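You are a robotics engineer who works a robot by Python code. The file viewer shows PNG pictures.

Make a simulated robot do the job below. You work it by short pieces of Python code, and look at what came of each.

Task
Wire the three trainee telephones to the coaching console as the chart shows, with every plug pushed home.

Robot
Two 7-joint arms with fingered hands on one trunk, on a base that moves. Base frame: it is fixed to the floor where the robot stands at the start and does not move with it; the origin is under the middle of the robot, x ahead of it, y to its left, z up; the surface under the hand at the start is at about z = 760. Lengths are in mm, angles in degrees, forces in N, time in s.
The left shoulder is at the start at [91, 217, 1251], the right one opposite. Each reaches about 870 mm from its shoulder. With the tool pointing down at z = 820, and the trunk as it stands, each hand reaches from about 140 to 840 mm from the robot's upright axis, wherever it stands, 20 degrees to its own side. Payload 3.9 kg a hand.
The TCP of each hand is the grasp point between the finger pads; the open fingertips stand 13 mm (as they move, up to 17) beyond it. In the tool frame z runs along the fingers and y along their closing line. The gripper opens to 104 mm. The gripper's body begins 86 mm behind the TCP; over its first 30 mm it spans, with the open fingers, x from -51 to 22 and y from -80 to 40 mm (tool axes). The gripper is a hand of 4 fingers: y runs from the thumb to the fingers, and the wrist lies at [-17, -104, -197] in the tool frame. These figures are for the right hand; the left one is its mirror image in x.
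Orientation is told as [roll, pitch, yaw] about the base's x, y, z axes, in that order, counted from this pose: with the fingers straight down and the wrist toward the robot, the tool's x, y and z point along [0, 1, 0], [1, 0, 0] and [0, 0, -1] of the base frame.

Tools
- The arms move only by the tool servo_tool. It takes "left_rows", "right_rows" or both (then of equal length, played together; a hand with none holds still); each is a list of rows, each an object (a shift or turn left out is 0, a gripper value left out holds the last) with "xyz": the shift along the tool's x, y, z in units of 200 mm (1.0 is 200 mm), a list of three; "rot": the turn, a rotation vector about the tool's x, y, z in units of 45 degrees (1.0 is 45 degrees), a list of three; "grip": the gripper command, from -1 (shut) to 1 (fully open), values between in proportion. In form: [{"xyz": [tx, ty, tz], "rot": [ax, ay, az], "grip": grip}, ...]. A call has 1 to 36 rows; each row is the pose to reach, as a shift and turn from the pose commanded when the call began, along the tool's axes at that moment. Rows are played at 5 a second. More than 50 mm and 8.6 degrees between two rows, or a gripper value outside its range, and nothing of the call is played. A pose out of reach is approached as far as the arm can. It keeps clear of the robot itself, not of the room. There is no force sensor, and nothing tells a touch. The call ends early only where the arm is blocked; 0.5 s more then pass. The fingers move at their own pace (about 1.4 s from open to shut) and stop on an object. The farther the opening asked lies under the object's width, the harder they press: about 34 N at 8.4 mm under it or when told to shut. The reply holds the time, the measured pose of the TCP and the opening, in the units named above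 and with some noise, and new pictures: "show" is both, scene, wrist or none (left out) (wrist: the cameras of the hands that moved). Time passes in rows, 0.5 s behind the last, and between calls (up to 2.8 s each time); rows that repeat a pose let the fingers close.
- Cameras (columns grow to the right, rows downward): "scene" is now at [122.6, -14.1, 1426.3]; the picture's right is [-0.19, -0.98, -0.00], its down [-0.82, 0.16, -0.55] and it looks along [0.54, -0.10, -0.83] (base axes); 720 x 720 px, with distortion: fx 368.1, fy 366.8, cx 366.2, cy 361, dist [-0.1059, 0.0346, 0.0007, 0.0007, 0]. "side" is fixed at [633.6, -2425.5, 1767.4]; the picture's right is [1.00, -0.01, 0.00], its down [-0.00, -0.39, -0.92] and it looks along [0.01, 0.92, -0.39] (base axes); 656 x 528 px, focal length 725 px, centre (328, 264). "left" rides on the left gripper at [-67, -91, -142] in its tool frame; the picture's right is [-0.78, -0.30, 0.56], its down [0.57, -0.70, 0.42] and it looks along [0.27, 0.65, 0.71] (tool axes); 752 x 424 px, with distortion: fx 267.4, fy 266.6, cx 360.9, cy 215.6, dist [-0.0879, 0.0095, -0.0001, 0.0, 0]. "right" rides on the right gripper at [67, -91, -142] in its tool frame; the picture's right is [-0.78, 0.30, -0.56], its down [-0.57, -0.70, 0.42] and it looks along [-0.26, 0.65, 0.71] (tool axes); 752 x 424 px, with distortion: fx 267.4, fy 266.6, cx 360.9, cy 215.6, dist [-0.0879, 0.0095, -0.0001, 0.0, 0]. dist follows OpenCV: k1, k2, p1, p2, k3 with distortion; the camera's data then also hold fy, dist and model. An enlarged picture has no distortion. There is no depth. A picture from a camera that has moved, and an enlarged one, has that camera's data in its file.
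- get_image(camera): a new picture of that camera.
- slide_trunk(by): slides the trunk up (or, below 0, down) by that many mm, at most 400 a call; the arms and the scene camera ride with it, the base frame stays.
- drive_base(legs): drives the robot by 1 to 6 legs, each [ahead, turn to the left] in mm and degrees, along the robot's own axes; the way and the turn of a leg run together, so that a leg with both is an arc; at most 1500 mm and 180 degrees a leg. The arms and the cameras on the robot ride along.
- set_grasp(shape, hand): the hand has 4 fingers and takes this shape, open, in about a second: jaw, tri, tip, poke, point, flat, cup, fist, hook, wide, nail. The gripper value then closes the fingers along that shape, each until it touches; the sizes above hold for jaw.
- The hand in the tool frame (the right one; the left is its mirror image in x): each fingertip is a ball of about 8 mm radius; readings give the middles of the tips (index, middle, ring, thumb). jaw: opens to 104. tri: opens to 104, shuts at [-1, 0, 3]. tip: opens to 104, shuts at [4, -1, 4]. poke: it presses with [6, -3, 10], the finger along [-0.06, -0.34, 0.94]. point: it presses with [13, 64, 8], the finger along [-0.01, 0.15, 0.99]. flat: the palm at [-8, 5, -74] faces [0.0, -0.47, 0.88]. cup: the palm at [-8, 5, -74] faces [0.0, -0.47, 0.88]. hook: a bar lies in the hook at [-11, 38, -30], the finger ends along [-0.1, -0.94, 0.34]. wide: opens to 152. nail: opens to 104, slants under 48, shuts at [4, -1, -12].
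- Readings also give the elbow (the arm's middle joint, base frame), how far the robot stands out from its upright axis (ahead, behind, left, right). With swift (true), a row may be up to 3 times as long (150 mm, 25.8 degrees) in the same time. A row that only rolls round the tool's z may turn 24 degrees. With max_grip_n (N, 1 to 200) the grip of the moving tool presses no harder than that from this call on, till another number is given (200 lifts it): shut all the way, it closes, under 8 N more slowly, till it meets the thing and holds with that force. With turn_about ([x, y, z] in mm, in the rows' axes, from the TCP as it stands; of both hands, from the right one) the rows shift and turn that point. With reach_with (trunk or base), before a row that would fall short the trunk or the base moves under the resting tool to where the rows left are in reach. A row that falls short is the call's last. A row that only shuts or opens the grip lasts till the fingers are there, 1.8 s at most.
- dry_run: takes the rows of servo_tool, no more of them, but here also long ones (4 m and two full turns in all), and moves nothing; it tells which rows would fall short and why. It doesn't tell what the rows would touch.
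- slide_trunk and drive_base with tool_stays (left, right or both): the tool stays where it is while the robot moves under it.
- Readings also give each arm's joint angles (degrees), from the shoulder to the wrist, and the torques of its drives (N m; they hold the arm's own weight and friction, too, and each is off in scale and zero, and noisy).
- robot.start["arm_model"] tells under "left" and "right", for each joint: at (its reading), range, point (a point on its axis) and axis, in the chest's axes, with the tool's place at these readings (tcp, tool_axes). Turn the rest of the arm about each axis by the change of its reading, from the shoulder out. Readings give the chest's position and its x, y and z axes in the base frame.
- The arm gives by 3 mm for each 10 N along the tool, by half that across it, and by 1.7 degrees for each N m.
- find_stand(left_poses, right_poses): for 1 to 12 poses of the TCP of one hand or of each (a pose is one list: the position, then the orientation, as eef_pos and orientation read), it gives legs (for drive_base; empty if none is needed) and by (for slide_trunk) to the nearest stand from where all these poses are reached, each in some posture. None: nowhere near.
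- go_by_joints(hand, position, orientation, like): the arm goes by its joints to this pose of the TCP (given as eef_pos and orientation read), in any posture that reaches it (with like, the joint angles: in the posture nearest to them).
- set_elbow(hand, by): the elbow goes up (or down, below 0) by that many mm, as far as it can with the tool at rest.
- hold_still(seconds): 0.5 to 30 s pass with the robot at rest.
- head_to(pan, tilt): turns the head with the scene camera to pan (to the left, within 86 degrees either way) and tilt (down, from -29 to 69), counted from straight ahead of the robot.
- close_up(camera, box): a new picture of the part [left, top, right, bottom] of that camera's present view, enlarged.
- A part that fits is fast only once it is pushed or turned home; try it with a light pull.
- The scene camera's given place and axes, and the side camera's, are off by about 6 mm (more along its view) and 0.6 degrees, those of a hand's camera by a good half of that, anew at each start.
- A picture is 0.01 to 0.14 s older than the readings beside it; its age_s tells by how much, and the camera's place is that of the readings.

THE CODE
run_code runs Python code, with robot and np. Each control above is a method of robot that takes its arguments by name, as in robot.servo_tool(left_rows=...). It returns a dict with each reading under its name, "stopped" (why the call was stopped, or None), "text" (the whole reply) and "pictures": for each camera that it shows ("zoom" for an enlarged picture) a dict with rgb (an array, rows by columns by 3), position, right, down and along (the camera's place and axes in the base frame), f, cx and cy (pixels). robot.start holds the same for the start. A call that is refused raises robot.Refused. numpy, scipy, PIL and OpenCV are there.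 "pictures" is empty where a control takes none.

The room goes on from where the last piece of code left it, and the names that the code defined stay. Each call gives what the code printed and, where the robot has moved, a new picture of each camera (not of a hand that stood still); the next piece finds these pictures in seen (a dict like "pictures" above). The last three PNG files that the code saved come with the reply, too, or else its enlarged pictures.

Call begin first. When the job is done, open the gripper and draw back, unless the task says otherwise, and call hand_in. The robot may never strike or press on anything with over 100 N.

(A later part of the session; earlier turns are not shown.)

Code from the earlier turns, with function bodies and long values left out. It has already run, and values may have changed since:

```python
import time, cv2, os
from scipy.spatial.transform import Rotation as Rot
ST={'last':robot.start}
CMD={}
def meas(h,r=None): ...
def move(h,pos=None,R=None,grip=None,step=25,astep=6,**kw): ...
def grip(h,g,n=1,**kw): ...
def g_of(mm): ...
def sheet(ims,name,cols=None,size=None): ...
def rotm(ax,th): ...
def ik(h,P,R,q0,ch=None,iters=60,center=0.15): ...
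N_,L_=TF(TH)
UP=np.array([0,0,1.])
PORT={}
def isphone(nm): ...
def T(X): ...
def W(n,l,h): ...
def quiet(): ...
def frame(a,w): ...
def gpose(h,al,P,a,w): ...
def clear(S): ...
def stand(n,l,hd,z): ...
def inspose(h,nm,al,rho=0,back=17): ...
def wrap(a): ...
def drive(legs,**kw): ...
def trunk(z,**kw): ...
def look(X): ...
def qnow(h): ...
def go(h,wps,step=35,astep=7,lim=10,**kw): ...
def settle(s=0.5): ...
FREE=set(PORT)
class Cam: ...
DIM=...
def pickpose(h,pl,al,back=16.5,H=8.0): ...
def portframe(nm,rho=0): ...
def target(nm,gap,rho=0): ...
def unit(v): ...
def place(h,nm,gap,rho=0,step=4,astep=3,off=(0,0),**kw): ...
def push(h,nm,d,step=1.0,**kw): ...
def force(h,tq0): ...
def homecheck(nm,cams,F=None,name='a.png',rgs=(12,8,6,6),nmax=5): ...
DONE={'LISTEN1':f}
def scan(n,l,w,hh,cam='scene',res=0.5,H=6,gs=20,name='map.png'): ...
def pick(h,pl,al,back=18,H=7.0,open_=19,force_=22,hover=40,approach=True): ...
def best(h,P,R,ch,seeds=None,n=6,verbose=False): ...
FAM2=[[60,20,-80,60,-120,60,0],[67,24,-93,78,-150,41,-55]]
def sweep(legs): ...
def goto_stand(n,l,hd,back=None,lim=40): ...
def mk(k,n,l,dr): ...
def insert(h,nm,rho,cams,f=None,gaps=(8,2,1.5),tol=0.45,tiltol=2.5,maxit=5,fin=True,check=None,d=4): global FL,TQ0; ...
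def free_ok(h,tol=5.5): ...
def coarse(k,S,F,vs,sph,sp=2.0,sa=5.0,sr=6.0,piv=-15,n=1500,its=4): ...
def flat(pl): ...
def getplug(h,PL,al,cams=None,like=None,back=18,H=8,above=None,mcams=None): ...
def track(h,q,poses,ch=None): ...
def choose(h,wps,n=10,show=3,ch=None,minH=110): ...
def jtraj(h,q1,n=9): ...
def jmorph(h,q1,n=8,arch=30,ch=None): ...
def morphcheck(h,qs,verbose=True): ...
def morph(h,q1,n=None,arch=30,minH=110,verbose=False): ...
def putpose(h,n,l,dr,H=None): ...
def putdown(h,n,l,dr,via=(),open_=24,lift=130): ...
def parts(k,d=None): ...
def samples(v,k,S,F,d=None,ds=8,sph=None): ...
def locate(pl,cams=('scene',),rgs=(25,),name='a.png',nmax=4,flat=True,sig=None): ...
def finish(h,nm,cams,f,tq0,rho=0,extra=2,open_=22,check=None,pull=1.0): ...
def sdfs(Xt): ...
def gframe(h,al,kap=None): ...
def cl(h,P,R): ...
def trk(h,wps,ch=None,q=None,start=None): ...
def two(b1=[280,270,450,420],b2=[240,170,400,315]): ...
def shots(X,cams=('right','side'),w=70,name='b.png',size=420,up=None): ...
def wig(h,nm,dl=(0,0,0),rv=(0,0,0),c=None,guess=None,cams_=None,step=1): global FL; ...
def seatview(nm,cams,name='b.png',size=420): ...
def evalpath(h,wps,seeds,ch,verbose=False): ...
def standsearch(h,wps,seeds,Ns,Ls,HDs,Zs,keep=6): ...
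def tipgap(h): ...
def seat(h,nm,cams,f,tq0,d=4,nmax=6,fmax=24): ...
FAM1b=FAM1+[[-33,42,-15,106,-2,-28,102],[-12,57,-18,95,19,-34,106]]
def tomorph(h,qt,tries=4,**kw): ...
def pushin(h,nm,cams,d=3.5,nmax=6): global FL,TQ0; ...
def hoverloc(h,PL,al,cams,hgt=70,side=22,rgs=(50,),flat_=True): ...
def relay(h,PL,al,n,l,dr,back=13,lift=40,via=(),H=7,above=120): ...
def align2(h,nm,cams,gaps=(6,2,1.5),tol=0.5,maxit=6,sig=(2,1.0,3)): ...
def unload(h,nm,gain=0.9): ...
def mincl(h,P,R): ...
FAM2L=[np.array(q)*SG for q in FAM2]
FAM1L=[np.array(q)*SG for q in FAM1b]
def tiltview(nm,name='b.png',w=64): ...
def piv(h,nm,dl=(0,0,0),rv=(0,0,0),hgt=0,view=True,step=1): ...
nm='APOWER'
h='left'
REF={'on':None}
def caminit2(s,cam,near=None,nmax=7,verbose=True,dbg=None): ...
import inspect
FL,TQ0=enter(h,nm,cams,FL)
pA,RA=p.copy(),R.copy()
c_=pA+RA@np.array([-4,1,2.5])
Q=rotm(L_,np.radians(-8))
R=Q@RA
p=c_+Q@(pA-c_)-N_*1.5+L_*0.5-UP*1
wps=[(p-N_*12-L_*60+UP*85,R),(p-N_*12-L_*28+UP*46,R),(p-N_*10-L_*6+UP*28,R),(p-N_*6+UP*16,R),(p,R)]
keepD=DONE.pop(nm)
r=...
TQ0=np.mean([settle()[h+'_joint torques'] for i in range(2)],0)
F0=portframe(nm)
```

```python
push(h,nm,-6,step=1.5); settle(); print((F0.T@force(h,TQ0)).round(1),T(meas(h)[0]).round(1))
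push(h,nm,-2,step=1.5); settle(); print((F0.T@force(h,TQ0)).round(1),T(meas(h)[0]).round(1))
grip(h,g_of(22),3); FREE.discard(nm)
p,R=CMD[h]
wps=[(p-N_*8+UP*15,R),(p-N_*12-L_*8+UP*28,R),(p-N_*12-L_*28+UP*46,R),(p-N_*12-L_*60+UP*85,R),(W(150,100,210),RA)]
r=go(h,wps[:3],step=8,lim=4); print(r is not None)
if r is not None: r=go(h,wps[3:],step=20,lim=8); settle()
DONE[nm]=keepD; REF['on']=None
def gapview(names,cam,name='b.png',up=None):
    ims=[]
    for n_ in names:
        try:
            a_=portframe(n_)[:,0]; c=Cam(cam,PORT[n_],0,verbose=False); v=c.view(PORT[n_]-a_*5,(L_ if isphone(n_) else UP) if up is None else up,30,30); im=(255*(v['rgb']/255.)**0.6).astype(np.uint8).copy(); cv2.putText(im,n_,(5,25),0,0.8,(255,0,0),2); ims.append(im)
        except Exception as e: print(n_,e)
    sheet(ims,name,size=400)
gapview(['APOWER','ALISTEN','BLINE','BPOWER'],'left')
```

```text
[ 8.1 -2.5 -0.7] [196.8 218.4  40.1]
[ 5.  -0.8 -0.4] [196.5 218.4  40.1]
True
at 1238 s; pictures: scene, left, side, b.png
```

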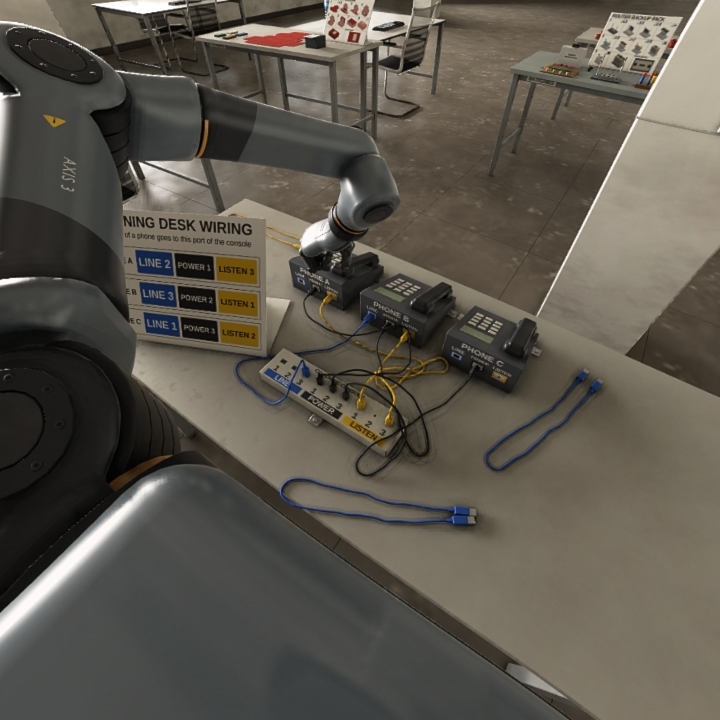

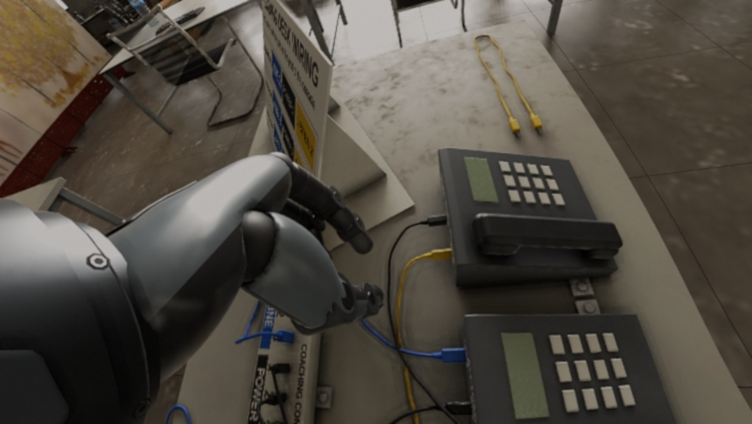

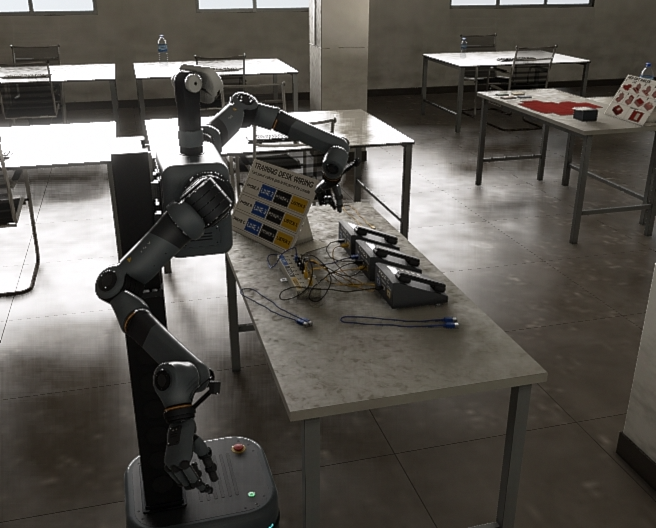

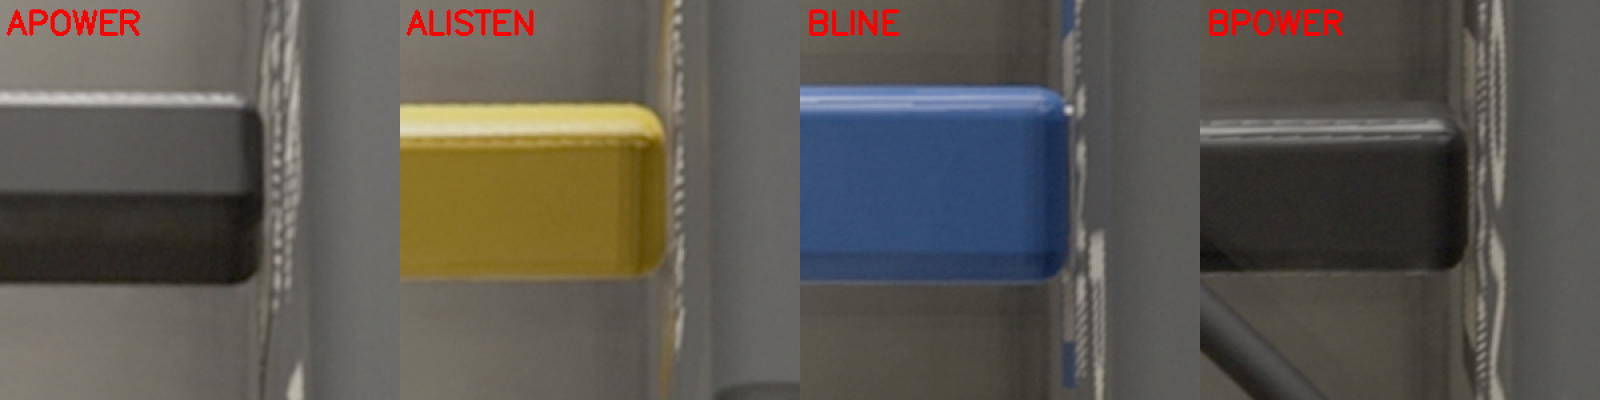

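```python
g=homecheck(nm,('side','scene','left'),F=frame(N_,FL['F'][:,1])); DONE[nm]=dict(S=g['S'],F=g['F'])
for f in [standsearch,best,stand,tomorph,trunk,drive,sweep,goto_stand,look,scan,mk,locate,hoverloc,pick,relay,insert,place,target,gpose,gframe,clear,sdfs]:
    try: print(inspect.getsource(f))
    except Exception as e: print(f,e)
print(FAM1b,FAM2,FAM2L,FAM1L)
```

```text
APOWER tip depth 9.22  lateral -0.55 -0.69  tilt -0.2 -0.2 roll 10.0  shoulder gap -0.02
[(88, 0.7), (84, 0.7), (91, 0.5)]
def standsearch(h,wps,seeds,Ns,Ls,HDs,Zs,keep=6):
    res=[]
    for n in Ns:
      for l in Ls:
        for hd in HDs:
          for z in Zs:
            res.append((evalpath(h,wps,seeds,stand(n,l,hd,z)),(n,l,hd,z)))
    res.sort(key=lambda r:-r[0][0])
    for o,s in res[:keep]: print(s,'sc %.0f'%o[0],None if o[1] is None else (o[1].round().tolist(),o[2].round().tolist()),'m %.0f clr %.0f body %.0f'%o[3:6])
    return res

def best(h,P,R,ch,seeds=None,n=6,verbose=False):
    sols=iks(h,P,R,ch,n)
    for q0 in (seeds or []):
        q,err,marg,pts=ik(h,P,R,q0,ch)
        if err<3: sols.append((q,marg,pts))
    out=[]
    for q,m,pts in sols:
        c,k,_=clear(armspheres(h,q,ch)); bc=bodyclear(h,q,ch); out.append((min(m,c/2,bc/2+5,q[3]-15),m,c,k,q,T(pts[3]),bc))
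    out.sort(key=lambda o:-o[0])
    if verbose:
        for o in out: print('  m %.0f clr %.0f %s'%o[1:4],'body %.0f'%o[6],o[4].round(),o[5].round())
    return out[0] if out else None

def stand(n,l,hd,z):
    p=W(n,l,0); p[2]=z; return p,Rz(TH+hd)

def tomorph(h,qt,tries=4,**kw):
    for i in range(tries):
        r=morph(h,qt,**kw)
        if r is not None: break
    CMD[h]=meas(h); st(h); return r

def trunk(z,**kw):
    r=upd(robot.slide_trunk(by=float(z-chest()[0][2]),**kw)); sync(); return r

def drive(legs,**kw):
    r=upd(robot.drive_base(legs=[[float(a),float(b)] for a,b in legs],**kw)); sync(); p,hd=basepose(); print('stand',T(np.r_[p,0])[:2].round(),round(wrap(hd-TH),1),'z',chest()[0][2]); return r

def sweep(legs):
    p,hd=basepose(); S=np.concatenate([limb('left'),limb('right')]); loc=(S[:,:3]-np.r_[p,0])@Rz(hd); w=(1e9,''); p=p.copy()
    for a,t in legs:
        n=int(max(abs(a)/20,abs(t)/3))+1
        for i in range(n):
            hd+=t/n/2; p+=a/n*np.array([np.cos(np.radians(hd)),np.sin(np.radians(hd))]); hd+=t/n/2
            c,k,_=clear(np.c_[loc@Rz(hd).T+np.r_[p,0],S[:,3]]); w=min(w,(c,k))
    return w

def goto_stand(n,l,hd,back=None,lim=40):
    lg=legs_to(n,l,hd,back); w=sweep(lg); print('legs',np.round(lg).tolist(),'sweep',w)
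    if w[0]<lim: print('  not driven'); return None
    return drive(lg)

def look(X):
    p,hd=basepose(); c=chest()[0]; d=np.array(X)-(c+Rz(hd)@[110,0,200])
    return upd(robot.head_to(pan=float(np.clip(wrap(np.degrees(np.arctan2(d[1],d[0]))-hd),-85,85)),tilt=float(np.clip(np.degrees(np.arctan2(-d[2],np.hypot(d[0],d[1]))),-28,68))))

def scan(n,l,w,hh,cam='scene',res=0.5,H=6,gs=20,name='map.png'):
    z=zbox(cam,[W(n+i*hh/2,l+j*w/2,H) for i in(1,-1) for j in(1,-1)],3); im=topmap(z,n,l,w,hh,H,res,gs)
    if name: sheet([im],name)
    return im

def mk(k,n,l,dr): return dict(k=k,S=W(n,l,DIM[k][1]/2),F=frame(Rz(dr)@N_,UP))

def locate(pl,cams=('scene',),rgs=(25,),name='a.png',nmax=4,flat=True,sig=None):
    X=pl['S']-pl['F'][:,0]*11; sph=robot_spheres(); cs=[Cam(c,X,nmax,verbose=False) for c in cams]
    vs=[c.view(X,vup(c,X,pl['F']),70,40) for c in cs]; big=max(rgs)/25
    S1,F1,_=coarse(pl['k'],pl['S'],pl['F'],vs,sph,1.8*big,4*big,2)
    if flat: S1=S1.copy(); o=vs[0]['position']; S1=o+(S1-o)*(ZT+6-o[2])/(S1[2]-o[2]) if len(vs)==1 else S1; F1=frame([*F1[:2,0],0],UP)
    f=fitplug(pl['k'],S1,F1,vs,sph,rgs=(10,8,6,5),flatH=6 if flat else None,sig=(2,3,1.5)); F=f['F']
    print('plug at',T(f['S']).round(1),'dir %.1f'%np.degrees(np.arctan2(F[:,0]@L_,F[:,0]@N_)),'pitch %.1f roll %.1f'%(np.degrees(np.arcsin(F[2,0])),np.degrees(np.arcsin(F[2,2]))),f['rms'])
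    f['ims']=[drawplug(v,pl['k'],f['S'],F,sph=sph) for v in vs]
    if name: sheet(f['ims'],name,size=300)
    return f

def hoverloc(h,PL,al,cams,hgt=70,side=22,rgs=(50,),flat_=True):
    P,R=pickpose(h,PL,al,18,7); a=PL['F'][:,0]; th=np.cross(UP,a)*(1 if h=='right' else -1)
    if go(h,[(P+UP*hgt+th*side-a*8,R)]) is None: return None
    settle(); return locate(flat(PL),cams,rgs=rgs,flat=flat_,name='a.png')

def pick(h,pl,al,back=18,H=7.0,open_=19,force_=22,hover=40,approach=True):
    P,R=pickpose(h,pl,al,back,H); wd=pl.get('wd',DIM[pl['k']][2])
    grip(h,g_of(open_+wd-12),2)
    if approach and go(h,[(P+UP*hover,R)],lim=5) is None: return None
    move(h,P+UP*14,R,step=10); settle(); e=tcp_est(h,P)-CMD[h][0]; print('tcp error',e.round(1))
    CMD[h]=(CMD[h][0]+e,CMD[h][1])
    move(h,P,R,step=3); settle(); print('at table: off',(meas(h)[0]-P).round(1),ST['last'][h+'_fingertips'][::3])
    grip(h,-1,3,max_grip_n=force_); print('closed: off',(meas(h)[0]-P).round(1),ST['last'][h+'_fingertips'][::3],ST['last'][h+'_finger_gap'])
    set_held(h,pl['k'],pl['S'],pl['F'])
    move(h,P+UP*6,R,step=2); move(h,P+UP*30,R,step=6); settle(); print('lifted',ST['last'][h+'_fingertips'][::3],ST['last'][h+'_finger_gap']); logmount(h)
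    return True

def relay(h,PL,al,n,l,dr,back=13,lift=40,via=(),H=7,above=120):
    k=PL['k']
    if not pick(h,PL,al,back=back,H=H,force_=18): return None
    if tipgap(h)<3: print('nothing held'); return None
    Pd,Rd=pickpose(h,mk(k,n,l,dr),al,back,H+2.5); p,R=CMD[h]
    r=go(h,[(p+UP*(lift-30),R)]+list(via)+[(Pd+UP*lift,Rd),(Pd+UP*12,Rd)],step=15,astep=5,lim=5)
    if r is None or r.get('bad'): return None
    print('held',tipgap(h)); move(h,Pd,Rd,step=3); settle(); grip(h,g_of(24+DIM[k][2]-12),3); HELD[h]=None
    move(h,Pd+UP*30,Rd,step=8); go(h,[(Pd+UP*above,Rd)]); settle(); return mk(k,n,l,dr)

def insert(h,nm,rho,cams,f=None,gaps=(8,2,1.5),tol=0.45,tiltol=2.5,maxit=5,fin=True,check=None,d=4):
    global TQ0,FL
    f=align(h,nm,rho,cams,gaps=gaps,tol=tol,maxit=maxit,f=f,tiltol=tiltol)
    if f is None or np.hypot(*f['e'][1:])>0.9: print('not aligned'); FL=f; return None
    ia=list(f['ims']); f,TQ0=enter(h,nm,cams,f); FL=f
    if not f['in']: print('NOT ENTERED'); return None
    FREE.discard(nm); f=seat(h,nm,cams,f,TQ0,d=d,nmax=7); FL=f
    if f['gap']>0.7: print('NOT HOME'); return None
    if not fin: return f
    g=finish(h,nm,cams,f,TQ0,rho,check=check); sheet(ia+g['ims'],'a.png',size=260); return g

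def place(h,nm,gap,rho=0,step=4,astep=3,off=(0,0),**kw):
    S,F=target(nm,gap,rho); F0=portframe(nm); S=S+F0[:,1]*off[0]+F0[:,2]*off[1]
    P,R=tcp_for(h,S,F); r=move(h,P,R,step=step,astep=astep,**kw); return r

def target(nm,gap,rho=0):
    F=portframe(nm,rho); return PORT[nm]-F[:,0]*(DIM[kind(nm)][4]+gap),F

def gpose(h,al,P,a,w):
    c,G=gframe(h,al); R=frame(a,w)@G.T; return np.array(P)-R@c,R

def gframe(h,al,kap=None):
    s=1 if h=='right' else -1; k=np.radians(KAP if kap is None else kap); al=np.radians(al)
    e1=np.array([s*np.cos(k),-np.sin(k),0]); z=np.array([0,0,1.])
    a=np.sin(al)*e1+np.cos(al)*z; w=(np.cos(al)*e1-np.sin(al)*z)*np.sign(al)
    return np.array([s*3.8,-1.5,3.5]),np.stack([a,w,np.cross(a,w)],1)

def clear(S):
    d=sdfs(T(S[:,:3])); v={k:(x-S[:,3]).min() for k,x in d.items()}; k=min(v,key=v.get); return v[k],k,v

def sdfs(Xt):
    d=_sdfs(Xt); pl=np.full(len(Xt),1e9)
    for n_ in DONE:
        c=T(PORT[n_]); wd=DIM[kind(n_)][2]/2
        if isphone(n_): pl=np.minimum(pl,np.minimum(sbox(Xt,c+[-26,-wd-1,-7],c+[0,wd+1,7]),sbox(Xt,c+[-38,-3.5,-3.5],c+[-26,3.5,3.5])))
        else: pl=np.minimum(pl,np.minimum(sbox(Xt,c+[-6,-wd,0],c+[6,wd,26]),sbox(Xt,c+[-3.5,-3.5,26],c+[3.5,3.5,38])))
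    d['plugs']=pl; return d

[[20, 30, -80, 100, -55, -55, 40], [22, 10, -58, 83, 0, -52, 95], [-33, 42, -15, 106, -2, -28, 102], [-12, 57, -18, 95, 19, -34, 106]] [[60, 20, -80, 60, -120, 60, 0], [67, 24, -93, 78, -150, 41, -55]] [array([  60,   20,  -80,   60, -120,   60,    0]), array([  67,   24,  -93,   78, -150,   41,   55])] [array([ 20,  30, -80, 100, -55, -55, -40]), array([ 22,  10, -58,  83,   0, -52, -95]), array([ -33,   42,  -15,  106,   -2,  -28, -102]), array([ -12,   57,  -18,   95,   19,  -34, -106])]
at 1238 s; pictures: a.png
```

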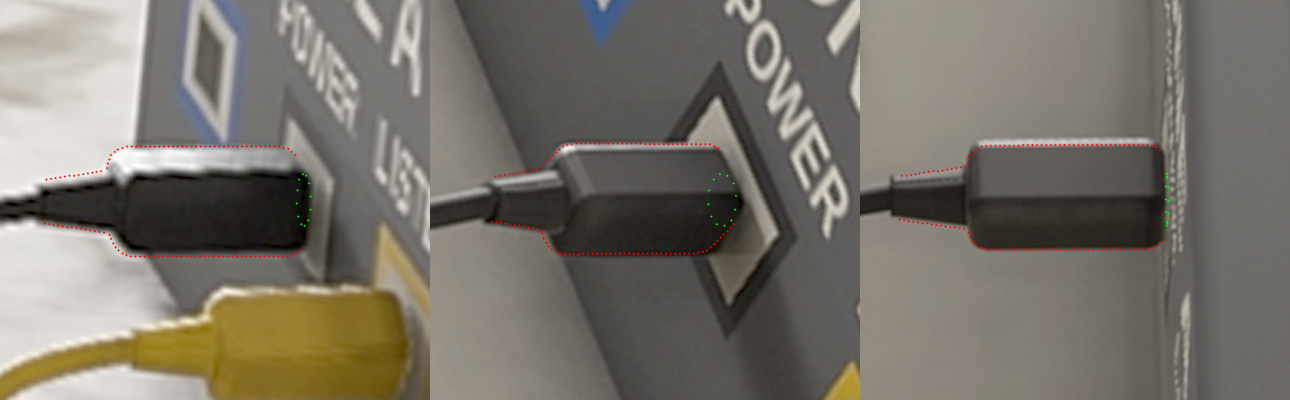

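```python
p,R=CMD['left']
wps=[(W(90,20,330),R),(W(30,-20,430),R)]
q=trk('left',wps); r=go('left',wps); settle()
look(W(150,-380,0)); scan(130,-380,640,760,res=0.8,gs=50)
```

```text
[ 90.  20. 330.] q [ 111.   84. -107.  106.  -96.  100.  -27.] m 15 clr 255 body 253 other 307
[ 30. -20. 430.] q [ 123.   89. -101.  113.  -87.  114.  -25.] m 1 clr 385 body 227 other 306
at 1243 s; pictures: scene, left, side, map.png
```

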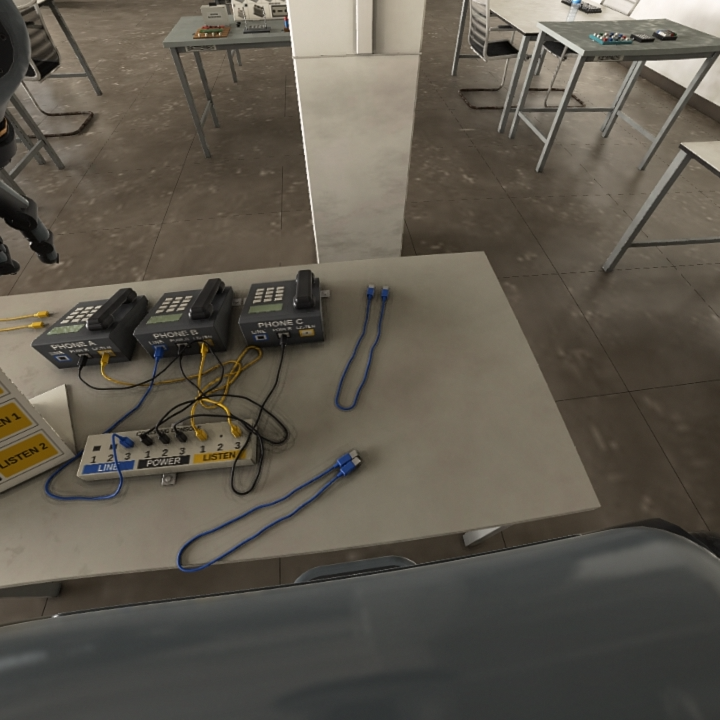

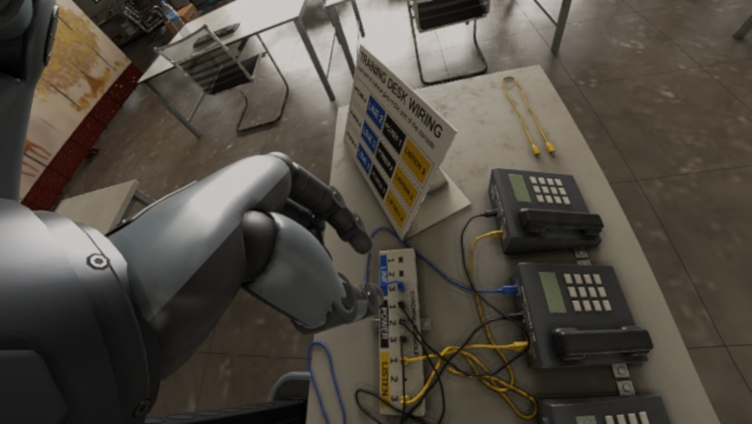

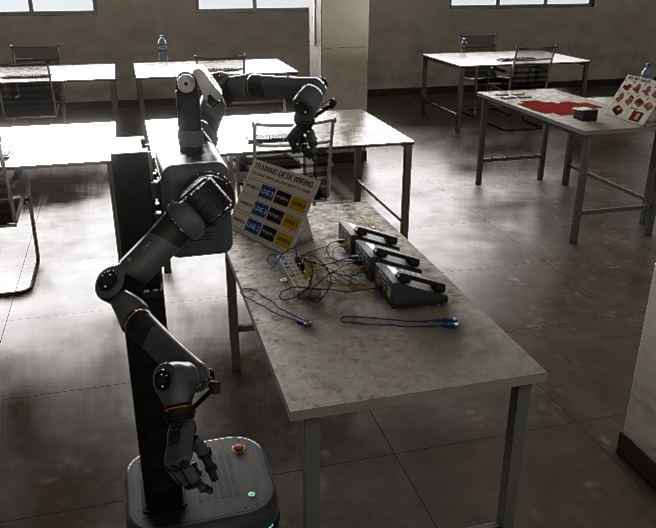

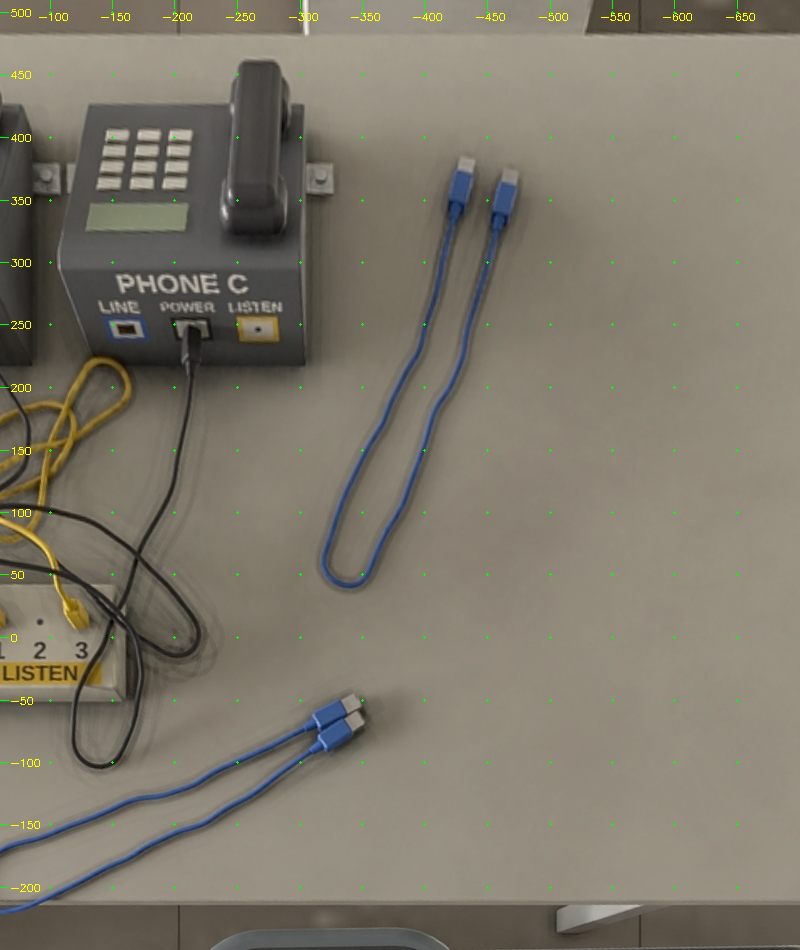

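```python
B3a=locate(mk('LINE',-58,-335,-67),('scene',),name=None); B3b=locate(mk('LINE',-72,-339,-62),('scene',),name=None)
B2a=locate(mk('LINE',372,-431,-12),('scene',),name=None); B2b=locate(mk('LINE',362,-466,-12),('scene',),name=None)
sheet(B3a['ims']+B3b['ims']+B2a['ims']+B2b['ims'],'a.png',size=220)
print({k:v for k,v in ST['last'].items() if 'stand' in k or 'out' in k})
h='right'; nm='LINE2'
for al in (50,55,60,65):
    print(al,[ (rho,cl(h,*inspose(h,nm,al,rho,18))) for rho in (0,)], cl(h,*inspose(h,'LINE1',al,0,18)), 'left',cl('left',*inspose('left',nm,al,0,18)))
P,R=pickpose(h,flat(B3b),58,18,7)
print('pick right'); res=standsearch(h,[(P+UP*120,R),(P,R)],FAM1b,(-430,-500),(-150,0,150),(-50,-35,-20),(1200,1300))
P,R=pickpose('left',flat(B3b),60,18,7)
print('pick left'); res=standsearch('left',[(P+UP*120,R),(P,R)],FAM2L+[np.array([94,15,-103,76,-124,53,-36])],(-415,-520),(-319,-150,-450),(-15,0,15),(1150,1230))
```

```text
plug at [ -56.9 -335.4    6. ] dir -62.8 pitch -0.2 roll -1.5 [(140, 0.3)]
plug at [ -71.3 -338.8    5.9] dir -56.3 pitch -0.4 roll 1.1 [(139, 0.2)]
plug at [ 368.  -431.1    5.6] dir -13.4 pitch -1.6 roll 0.3 [(104, 0.2)]
plug at [ 358.5 -465.9    5.4] dir -14.5 pitch -2.6 roll 0.3 [(104, 0.3)]
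{'stands out': [519.0, 246.0, 527.0, 723.0]}
50 [(0, {'table': 50, 'console': 16, 'plugs': 2})] {'table': 50, 'console': 16, 'chart': 45, 'plugs': 25} left {'table': 50, 'console': 16, 'plugs': -5}
55 [(0, {'table': 41, 'console': 14, 'plugs': 3})] {'table': 41, 'console': 14, 'chart': 45, 'plugs': 26} left {'table': 41, 'console': 14, 'plugs': -5}
60 [(0, {'table': 25, 'console': 12, 'plugs': 3})] {'table': 25, 'console': 12, 'chart': 45, 'plugs': 26} left {'table': 25, 'console': 12, 'plugs': -4}
65 [(0, {'table': 9, 'console': 11, 'plugs': 4})] {'table': 9, 'console': 11, 'chart': 45, 'plugs': 26} left {'table': 9, 'console': 11, 'plugs': -4}
pick right
(-430, 150, -35, 1300) sc 28 ([83.0, 35.0, -114.0, 95.0, 74.0, -86.0, -138.0], [69.0, 21.0, -119.0, 72.0, 70.0, -77.0, -140.0]) m 28 clr 87 body 181
(-500, 150, -20, 1300) sc 28 ([77.0, 48.0, -110.0, 93.0, 75.0, -87.0, -138.0], [65.0, 32.0, -113.0, 70.0, 71.0, -77.0, -141.0]) m 28 clr 87 body 199
(-430, 150, -20, 1300) sc 28 ([75.0, 58.0, -112.0, 109.0, 69.0, -87.0, -131.0], [63.0, 43.0, -115.0, 88.0, 64.0, -78.0, -131.0]) m 28 clr 87 body 221
(-430, 0, -20, 1300) sc 27 ([83.0, 38.0, -115.0, 112.0, 83.0, -88.0, -113.0], [71.0, 25.0, -120.0, 91.0, 76.0, -81.0, -115.0]) m 27 clr 83 body 179
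(-500, 0, -20, 1300) sc 25 ([83.0, 31.0, -112.0, 96.0, 86.0, -90.0, -122.0], [70.0, 17.0, -117.0, 73.0, 81.0, -82.0, -127.0]) m 25 clr 86 body 174
(-430, 150, -35, 1200) sc 25 ([96.0, 43.0, -113.0, 107.0, 83.0, -90.0, -139.0], [83.0, 32.0, -118.0, 92.0, 76.0, -82.0, -137.0]) m 25 clr 87 body 210
pick left
(-520, -150, -15, 1150) sc 34 ([112.0, 25.0, -105.0, 105.0, -106.0, 79.0, 1.0], [100.0, 13.0, -113.0, 94.0, -116.0, 74.0, 8.0]) m 34 clr 136 body 139
(-520, -319, 15, 1150) sc 32 ([113.0, 25.0, -103.0, 112.0, -116.0, 68.0, -13.0], [102.0, 12.0, -112.0, 101.0, -129.0, 65.0, -4.0]) m 32 clr 134 body 104
(-520, -150, -15, 1230) sc 29 ([103.0, 18.0, -110.0, 98.0, -114.0, 77.0, 6.0], [89.0, 6.0, -118.0, 83.0, -123.0, 71.0, 9.0]) m 29 clr 136 body 139
(-520, -319, 15, 1230) sc 27 ([106.0, 16.0, -109.0, 106.0, -125.0, 66.0, -7.0], [92.0, 4.0, -118.0, 90.0, -137.0, 62.0, -1.0]) m 27 clr 135 body 105
(-520, -319, 0, 1230) sc 24 ([103.0, 30.0, -113.0, 117.0, -128.0, 71.0, 3.0], [89.0, 18.0, -120.0, 101.0, -140.0, 68.0, 9.0]) m 24 clr 136 body 111
(-415, -150, -15, 1150) sc 22 ([121.0, 13.0, -104.0, 111.0, -97.0, 80.0, 17.0], [110.0, -1.0, -115.0, 99.0, -106.0, 74.0, 24.0]) m 22 clr 138 body 39
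at 1243 s; pictures: a.png
```

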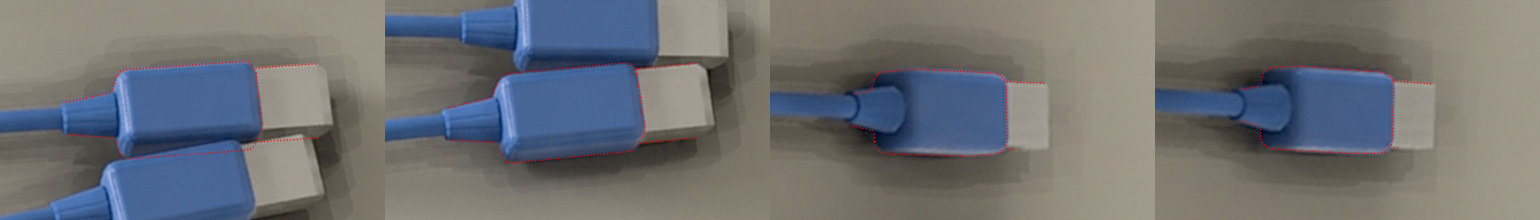

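```python
h='right'; nm='LINE2'; al=55
P,R=pickpose(h,flat(B3b),al,18,7); Pi,Ri=inspose(h,nm,al,0,18)
Pm,Rm=pickpose(h,mk('LINE',-90,-150,0),al,18,200)
wps=[(P+UP*80,R),(P,R),(P+UP*150,R),(Pm,Rm),(Pi+UP*110-N_*30,Ri),(Pi,Ri)]
import time; t=time.time()
res=standsearch(h,wps,FAM1b+[np.array([77,48,-110,93,75,-87,-138.])],(-430,-520),(0,150,280),(-30,-15,0),(1250,1350)); print(time.time()-t)
print('insertion only'); res=standsearch(h,[(Pi+UP*110-N_*30,Ri),(Pi,Ri)],FAM1b,(-430,-500),(0,150,280),(-30,-15,0,15),(1250,1350))
print(robot.start['arm_model']['right'].keys() if isinstance(robot.start['arm_model']['right'],dict) else robot.start['arm_model']['right'])
quiet()
```

```text
(-430, 280, -30, 1250) sc -3 ([25.0, -8.0, 10.0, 69.0, -51.0, -91.0, 146.0], [48.0, 46.0, -89.0, 92.0, -126.0, -15.0, 129.0]) m 8 clr 31 body -17
(-520, 150, -15, 1250) sc -8 ([22.0, -15.0, 14.0, 74.0, -58.0, -98.0, 155.0], [14.0, 24.0, -56.0, 84.0, -62.0, -0.0, 33.0]) m 1 clr 38 body -26
(-520, 280, -15, 1250) sc -8 ([33.0, -4.0, 30.0, 61.0, -57.0, -88.0, 147.0], [1.0, 21.0, -27.0, 83.0, -79.0, 28.0, 35.0]) m 1 clr 33 body -26
(-430, 150, -30, 1250) sc -11 ([12.0, -16.0, -8.0, 81.0, -53.0, -101.0, 154.0], [16.0, 24.0, -69.0, 88.0, -74.0, 0.0, 43.0]) m 6 clr 37 body -33
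(-520, 150, -30, 1250) sc -12 ([32.0, -17.0, -1.0, 56.0, -50.0, -99.0, 162.0], [22.0, 10.0, -63.0, 70.0, -66.0, 7.0, 34.0]) m -12 clr 46 body -34
(-520, 150, 0, 1250) sc -13 ([16.0, -14.0, 30.0, 87.0, -60.0, -96.0, 148.0], [-3.0, 29.0, -41.0, 93.0, -67.0, -1.0, 33.0]) m 1 clr 33 body -36
57.463578939437866
insertion only
(-500, 150, -15, 1350) sc 47 ([21.0, 37.0, -70.0, 94.0, -75.0, -12.0, 59.0], [35.0, 26.0, -84.0, 64.0, -113.0, -23.0, 111.0]) m 49 clr 94 body 134
(-500, 150, 0, 1350) sc 43 ([-13.0, 28.0, -33.0, 101.0, -101.0, 6.0, 61.0], [17.0, 38.0, -66.0, 75.0, -114.0, -22.0, 104.0]) m 43 clr 90 body 119
(-500, 280, -15, 1350) sc 43 ([46.0, 59.0, -93.0, 95.0, -104.0, -24.0, 113.0], [46.0, 40.0, -99.0, 66.0, -115.0, -34.0, 129.0]) m 43 clr 108 body 190
(-430, 150, -30, 1350) sc 41 ([25.0, 32.0, -81.0, 95.0, -76.0, -11.0, 56.0], [40.0, 18.0, -97.0, 66.0, -111.0, -24.0, 109.0]) m 41 clr 93 body 112
(-500, 280, 0, 1350) sc 41 ([25.0, 74.0, -78.0, 103.0, -102.0, -29.0, 108.0], [29.0, 56.0, -84.0, 76.0, -114.0, -35.0, 122.0]) m 41 clr 102 body 170
(-430, 150, -15, 1350) sc 40 ([16.0, 43.0, -76.0, 104.0, -77.0, -19.0, 57.0], [26.0, 32.0, -83.0, 76.0, -108.0, -24.0, 98.0]) m 40 clr 85 body 102
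dict_keys(['at', 'range', 'point', 'axis', 'slides', 'tcp', 'tool_axes'])
at 1243 s; pictures: n.png
```

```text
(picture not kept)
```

```python
print(robot.start['arm_model']['right']['range'])
for s in [(-500,150,-20,1330),(-500,250,-20,1330)]:
    ch=stand(*s); q,err,m,_=ik(h,P,R,np.array([65,32,-113,70,71,-77,-141.]),ch); print(s,q.round(),err)
    Pm1,Rm1=pickpose(h,mk('LINE',-90,-250,-30),al,18,160)
    Pm2,Rm2=gpose(h,al,W(-60,-100,180),unit(N_*0.7-UP*0.7),unit(N_*0.7+UP*0.7)*1.0)
    print('tool z at insertion',np.round([Ri[:,2]@N_,Ri[:,2]@L_,Ri[2,2]],2),'tool x',np.round([Ri[:,0]@N_,Ri[:,0]@L_,Ri[2,0]],2),' at pick z',np.round([R[:,2]@N_,R[:,2]@L_,R[2,2]],2),'x',np.round([R[:,0]@N_,R[:,0]@L_,R[2,0]],2), 'angle',np.degrees(Rot.from_matrix(R.T@Ri).magnitude()))
    trk(h,[(P+UP*150,R),(Pm1,Rm1),(Pm,Rm),(Pi+UP*110-N_*30,Ri),(Pi,Ri)],ch=ch,q=q,start=(P,R))
quiet()
```

```text
[[-66.0, 170.0], [-23.0, 147.0], [-147.0, 147.0], [2.0, 144.0], [-164.0, 164.0], [-115.0, 115.0], [-172.0, 172.0]]
(-500, 150, -20, 1330) [  55.   28. -104.   60.   60.  -80. -142.] 4.707350676299175e-13
tool z at insertion [ 0.82 -0.   -0.57] tool x [-0.55  0.31 -0.78]  at pick z [ 0.32 -0.48 -0.82] x [ 0.18 -0.82  0.55] angle 141.03757474770342
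[ -84. -319.  158.] q [  67.   49.  -98.   94.   64.  -95. -138.] m 20 clr 108 body 193 other 7
[-110. -239.  161.] q [  68.   52. -107.  115.   47.  -94. -140.] m 21 clr 225 body 177 other 15
[-113. -150.  201.] q [  74.   54. -115.  131.   31.  -92. -151.] m 13 clr 265 body 102 other -5
[-31. 102. 166.] q [ 143.  -22. -146.  107.  -11.  -84. -171.] m -459 clr 225 body 20 other -87
[ -1. 102.  56.] q [ 116.  -22. -146.   87.  -18.  -77. -171.] m -616 clr 217 body 39 other -87
(-500, 250, -20, 1330) [  53.   29. -103.   46.   61.  -72. -155.] 3.1703226642731603e-13
tool z at insertion [ 0.82 -0.   -0.57] tool x [-0.55  0.31 -0.78]  at pick z [ 0.32 -0.48 -0.82] x [ 0.18 -0.82  0.55] angle 141.03757474770342
[ -84. -319.  158.] q [  65.   54.  -98.   85.   62.  -87. -150.] m 20 clr 104 body 199 other -33
[-110. -239.  161.] q [  65.   64. -106.  111.   42.  -84. -151.] m 21 clr 224 body 219 other -4
[-113. -150.  201.] q [  69.   70. -113.  129.   23.  -80. -163.] m 9 clr 268 body 141 other -35
[-31. 102. 166.] q [ 140.  -22. -146.  116.  -18.  -96. -171.] m -565 clr 228 body 6 other -48
[ -1. 102.  56.] q [ 119.  -22. -146.   99.  -23.  -90. -171.] m -711 clr 240 body 38 other -100
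at 1243 s; pictures: n.png
```

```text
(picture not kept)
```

```python
def search2(h,wps,seeds,Ns,Ls,HDs,Zs,filt=None,keep=6):
    res=[]
    for n in Ns:
      for l in Ls:
        for hd in HDs:
          for z in Zs:
            ch=stand(n,l,hd,z)
            for q0 in seeds:
                o=evalpath(h,wps,[q0],ch)
                if o[1] is not None and (filt is None or filt(o[1])): res.append((o,(n,l,hd,z)))
    res.sort(key=lambda r:-r[0][0])
    for o,s in res[:keep]: print(s,'sc %.0f'%o[0],(o[1].round().astype(int).tolist(),o[2].round().astype(int).tolist()),'m %.0f clr %.0f body %.0f'%o[3:6])
    return res
t=time.time()
res=search2(h,[(P+UP*120,R),(P,R)],[FAM1b[1],FAM1b[2],FAM1b[3]],(-450,-550),(0,150,300),(-75,-60,-45),(1220,1320),filt=lambda q:q[6]>0 and q[5]<0); print(time.time()-t)
quiet()
```

```text
(-450, 300, -45, 1220) sc 5 ([45, -10, -4, 50, -40, -95, 149], [51, -9, -6, 20, -36, -77, 166]) m 5 clr 39 body 91
(-450, 300, -45, 1220) sc 4 ([45, -11, -2, 50, -42, -95, 149], [51, -10, -4, 19, -38, -77, 166]) m 4 clr 39 body 90
(-450, 300, -45, 1220) sc 4 ([45, -11, -2, 50, -42, -95, 149], [52, -10, -4, 19, -39, -77, 166]) m 4 clr 39 body 90
(-450, 150, -45, 1220) sc 3 ([29, -20, -20, 68, -47, -108, 154], [28, -19, -20, 49, -43, -94, 168]) m 3 clr 41 body 12
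(-450, 150, -45, 1220) sc 3 ([29, -20, -20, 68, -47, -108, 154], [28, -19, -20, 49, -43, -94, 168]) m 3 clr 41 body 12
(-450, 150, -45, 1220) sc 3 ([29, -20, -20, 68, -47, -108, 154], [28, -19, -20, 49, -43, -94, 168]) m 3 clr 41 body 12
5.402944803237915
at 1243 s; pictures: n.png
```

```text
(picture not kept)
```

```python
def flip(q): 
    q=np.array(q,float).copy(); q[4]=wrap(q[4]+180); q[5]=-q[5]; q[6]=wrap(q[6]+180); return q
Pn,Rn=pickpose(h,mk('LINE',-120,-230,-56),al,18,7); Pp,Rp=pickpose(h,mk('LINE',-92,-350,-45),al,18,7)
out=[]
for n in (-450,-520):
  for l in (100,180,260):
    for hd in (-25,-10):
      for z in (1280,1350):
        ch=stand(n,l,hd,z)
        o1=evalpath(h,[(Pn+UP*100,Rn),(Pn,Rn),(P,R),(Pp,Rp),(Pp+UP*170,Rp)],[[70,45,-105,90,65,-88,-138]],ch)
        o2=evalpath(h,[(Pi+UP*130-N_*40,Ri),(Pi,Ri)],[[46,59,-93,95,76,24,-67]],ch)
        out.append((min(o1[0],o2[0]),(n,l,hd,z),o1,o2))
out.sort(key=lambda o:-o[0])
for o in out[:8]: print(round(o[0]),o[1],o[2][2].round(),round(o[2][0]),'|',o[3][1].round(),o[3][2].round(),round(o[3][0]))
quiet()
```

```text
24 (-450, 180, -25, 1350) [  78.   57. -119.  109.   57.  -81. -139.] 25 | [  69.   37. -109.  119.  140.   43. -122.] [  53.   23. -109.   88.  116.   36. -106.] 24
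24 (-520, 180, -10, 1350) [  70.   70. -112.  107.   58.  -81. -140.] 26 | [  63.   51. -103.  118.  140.   42. -121.] [  49.   33. -102.   87.  116.   37. -103.] 24
20 (-450, 260, -25, 1350) [  72.   63. -114.  101.   53.  -77. -150.] 20 | [  61.   53. -104.  122.  127.   31. -118.] [  45.   35. -101.   90.   97.   28.  -95.] 22
18 (-450, 100, -10, 1350) [  74.   69. -121.  124.   56.  -85. -123.] 20 | [  59.   39. -104.  123.  146.   56. -132.] [  48.   26. -106.   92.  128.   47. -116.] 18
18 (-520, 260, -10, 1350) [  64.   75. -107.   99.   55.  -76. -151.] 18 | [  52.   65.  -95.  121.  127.   31. -115.] [ 40.  44. -94.  89.  98.  30. -92.] 23
16 (-450, 180, -10, 1350) [  65.   80. -113.  119.   49.  -82. -136.] 25 | [  54.   56. -103.  128.  136.   47. -128.] [  43.   39. -102.   98.  116.   41. -111.] 16
15 (-450, 100, -25, 1350) [  84.   47. -123.  113.   64.  -83. -127.] 20 | [  71.   22. -108.  113.  149.   50. -126.] [  55.   10. -112.   82.  128.   40. -111.] 15
15 (-520, 100, -10, 1350) [  76.   61. -117.  112.   64.  -84. -130.] 25 | [  67.   36. -104.  113.  149.   50. -125.] [  52.   21. -104.   81.  128.   41. -109.] 15
at 1243 s; pictures: n.png
```

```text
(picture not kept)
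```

```python
p,R_=CMD['right']; print(T(p),qnow('right'))
wps=[(p+UP*150,R_),(p+UP*260+L_*80+N_*60,R_)]
trk('right',wps); r=go('right',wps); settle()
trunk(1350); print(T(meas('right')[0]),T(meas('left')[0]))
r=goto_stand(-500,160,-15); quiet()
```

```text
[ -430. -1000.    20.] [-54.    3.4  45.7 105.7  19.2 -43.   89.5]
[ -430. -1000.   170.] q [-65.   6.  57. 126.  34. -60.  90.] m 1 clr 259 body 29 other 305
[-370. -920.  280.] q [-65.   1.  68. 143.  39. -82.  95.] m -107 clr 360 body 30 other 305
[-368.54 -920.38  408.6 ] [ 29.75 -21.85 555.7 ]
legs [[0.0, -81.0], [-487.0, 0.0], [0.0, 65.0]] sweep (np.float64(266.43208339567275), 'table')
stand [-500.  158.] -15.5 z 1350.7
at 1258 s; pictures: scene, right, left, side, n.png
```

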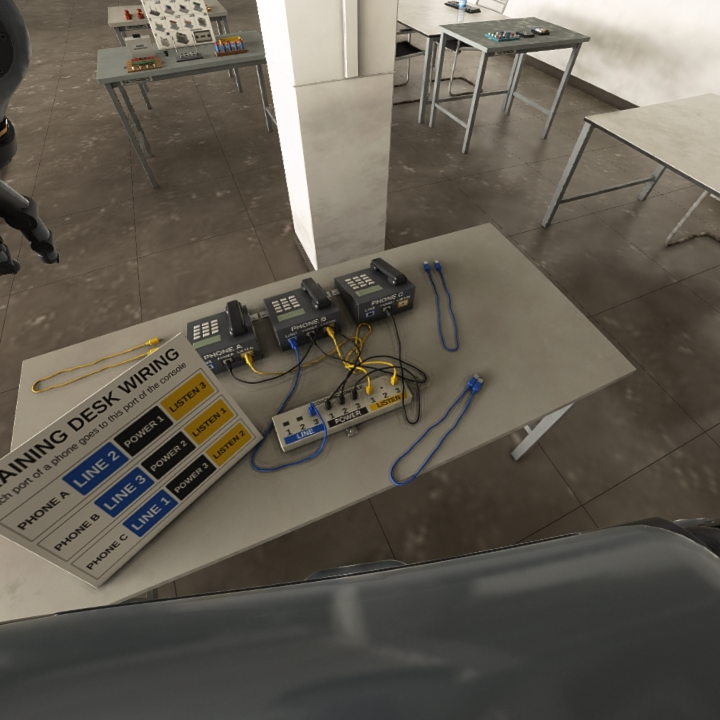

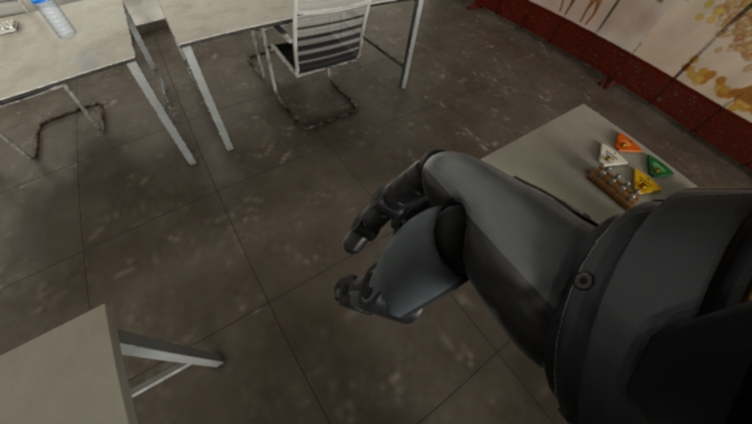

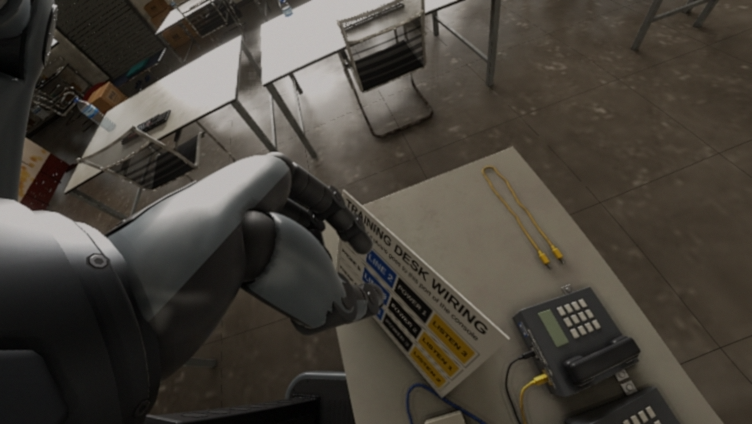

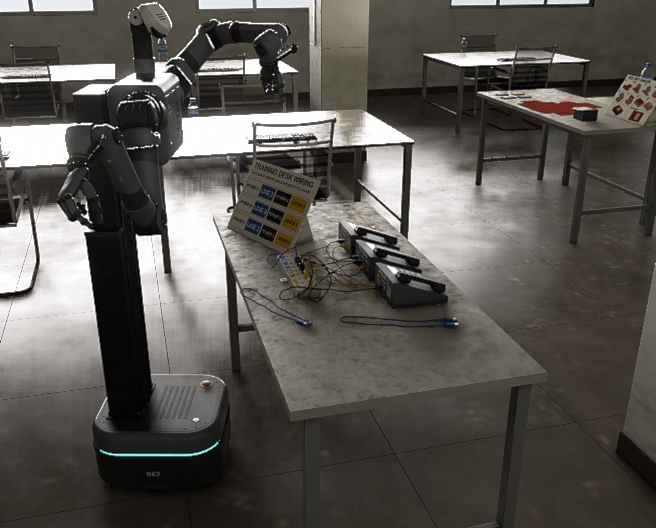

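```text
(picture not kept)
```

```python
look(W(-80,-200,0)); scan(-110,-270,260,160,res=0.25,H=2,gs=20)
print(qnow('right'))
q1,err,m,_=ik(h,Pn+UP*230,Rn,np.array([70,55,-105,100,62,-90,-138.])); print(q1.round(),err,m)
n=int(np.ceil(np.abs(q1-qnow(h)).max()/24)); w=morphcheck(h,jmorph(h,q1,n,30),True); print(w)
```

```text
[   5.3    8.6   95.6  143.7   -0.6 -113.8   41.1]
[  86.   54. -113.  120.   80.  -93. -116.] 6.844331946643793e-13 21.766249544794718
[  -2.   -3.   86.  140.    8. -111.   24.] [-575. -411.  320.] [  15.   14. -114.] [353. 308.  48. 229.]
[ -17.   -7.   68.  140.   17. -110.    6.] [-544. -370.  271.] [  3.  20. -83.] [357. 308.  21. 229.]
[ -35.    2.   48.  140.   26. -109.  -11.] [-535. -347.  252.] [ -6.  31. -48.] [376. 307.  21. 236.]
[ -43.   23.   34.  140.   35. -108.  -29.] [-506. -361.  262.] [-9. 42. -7.] [352. 307.  35. 238.]
[ -41.   47.   22.  140.   44. -106.  -46.] [-428. -376.  281.] [-2. 49. 40.] [320. 307. 121. 243.]
[  30.   97.  -64.  140.   54. -104.  -64.] [-302. -388.  326.] [ 61.  54. 154.] [267. 307. 148. 252.]
[  54.   85.  -83.  140.   63. -101.  -81.] [-234. -299.  293.] [ 44.  38. 165.] [272. 305. 147. 270.]
[  74.   71. -101.  134.   72.  -98.  -98.] [-188. -235.  267.] [  37.   22. -176.] [255. 303. 147. 255.]
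[  86.   54. -113.  120.   80.  -93. -116.] [-133. -211.  238.] [  34.   10. -161.] [214. 301. 156. 234.]
[214. 301.  21. 229.]
at 1260 s; pictures: scene, side, map.png
```

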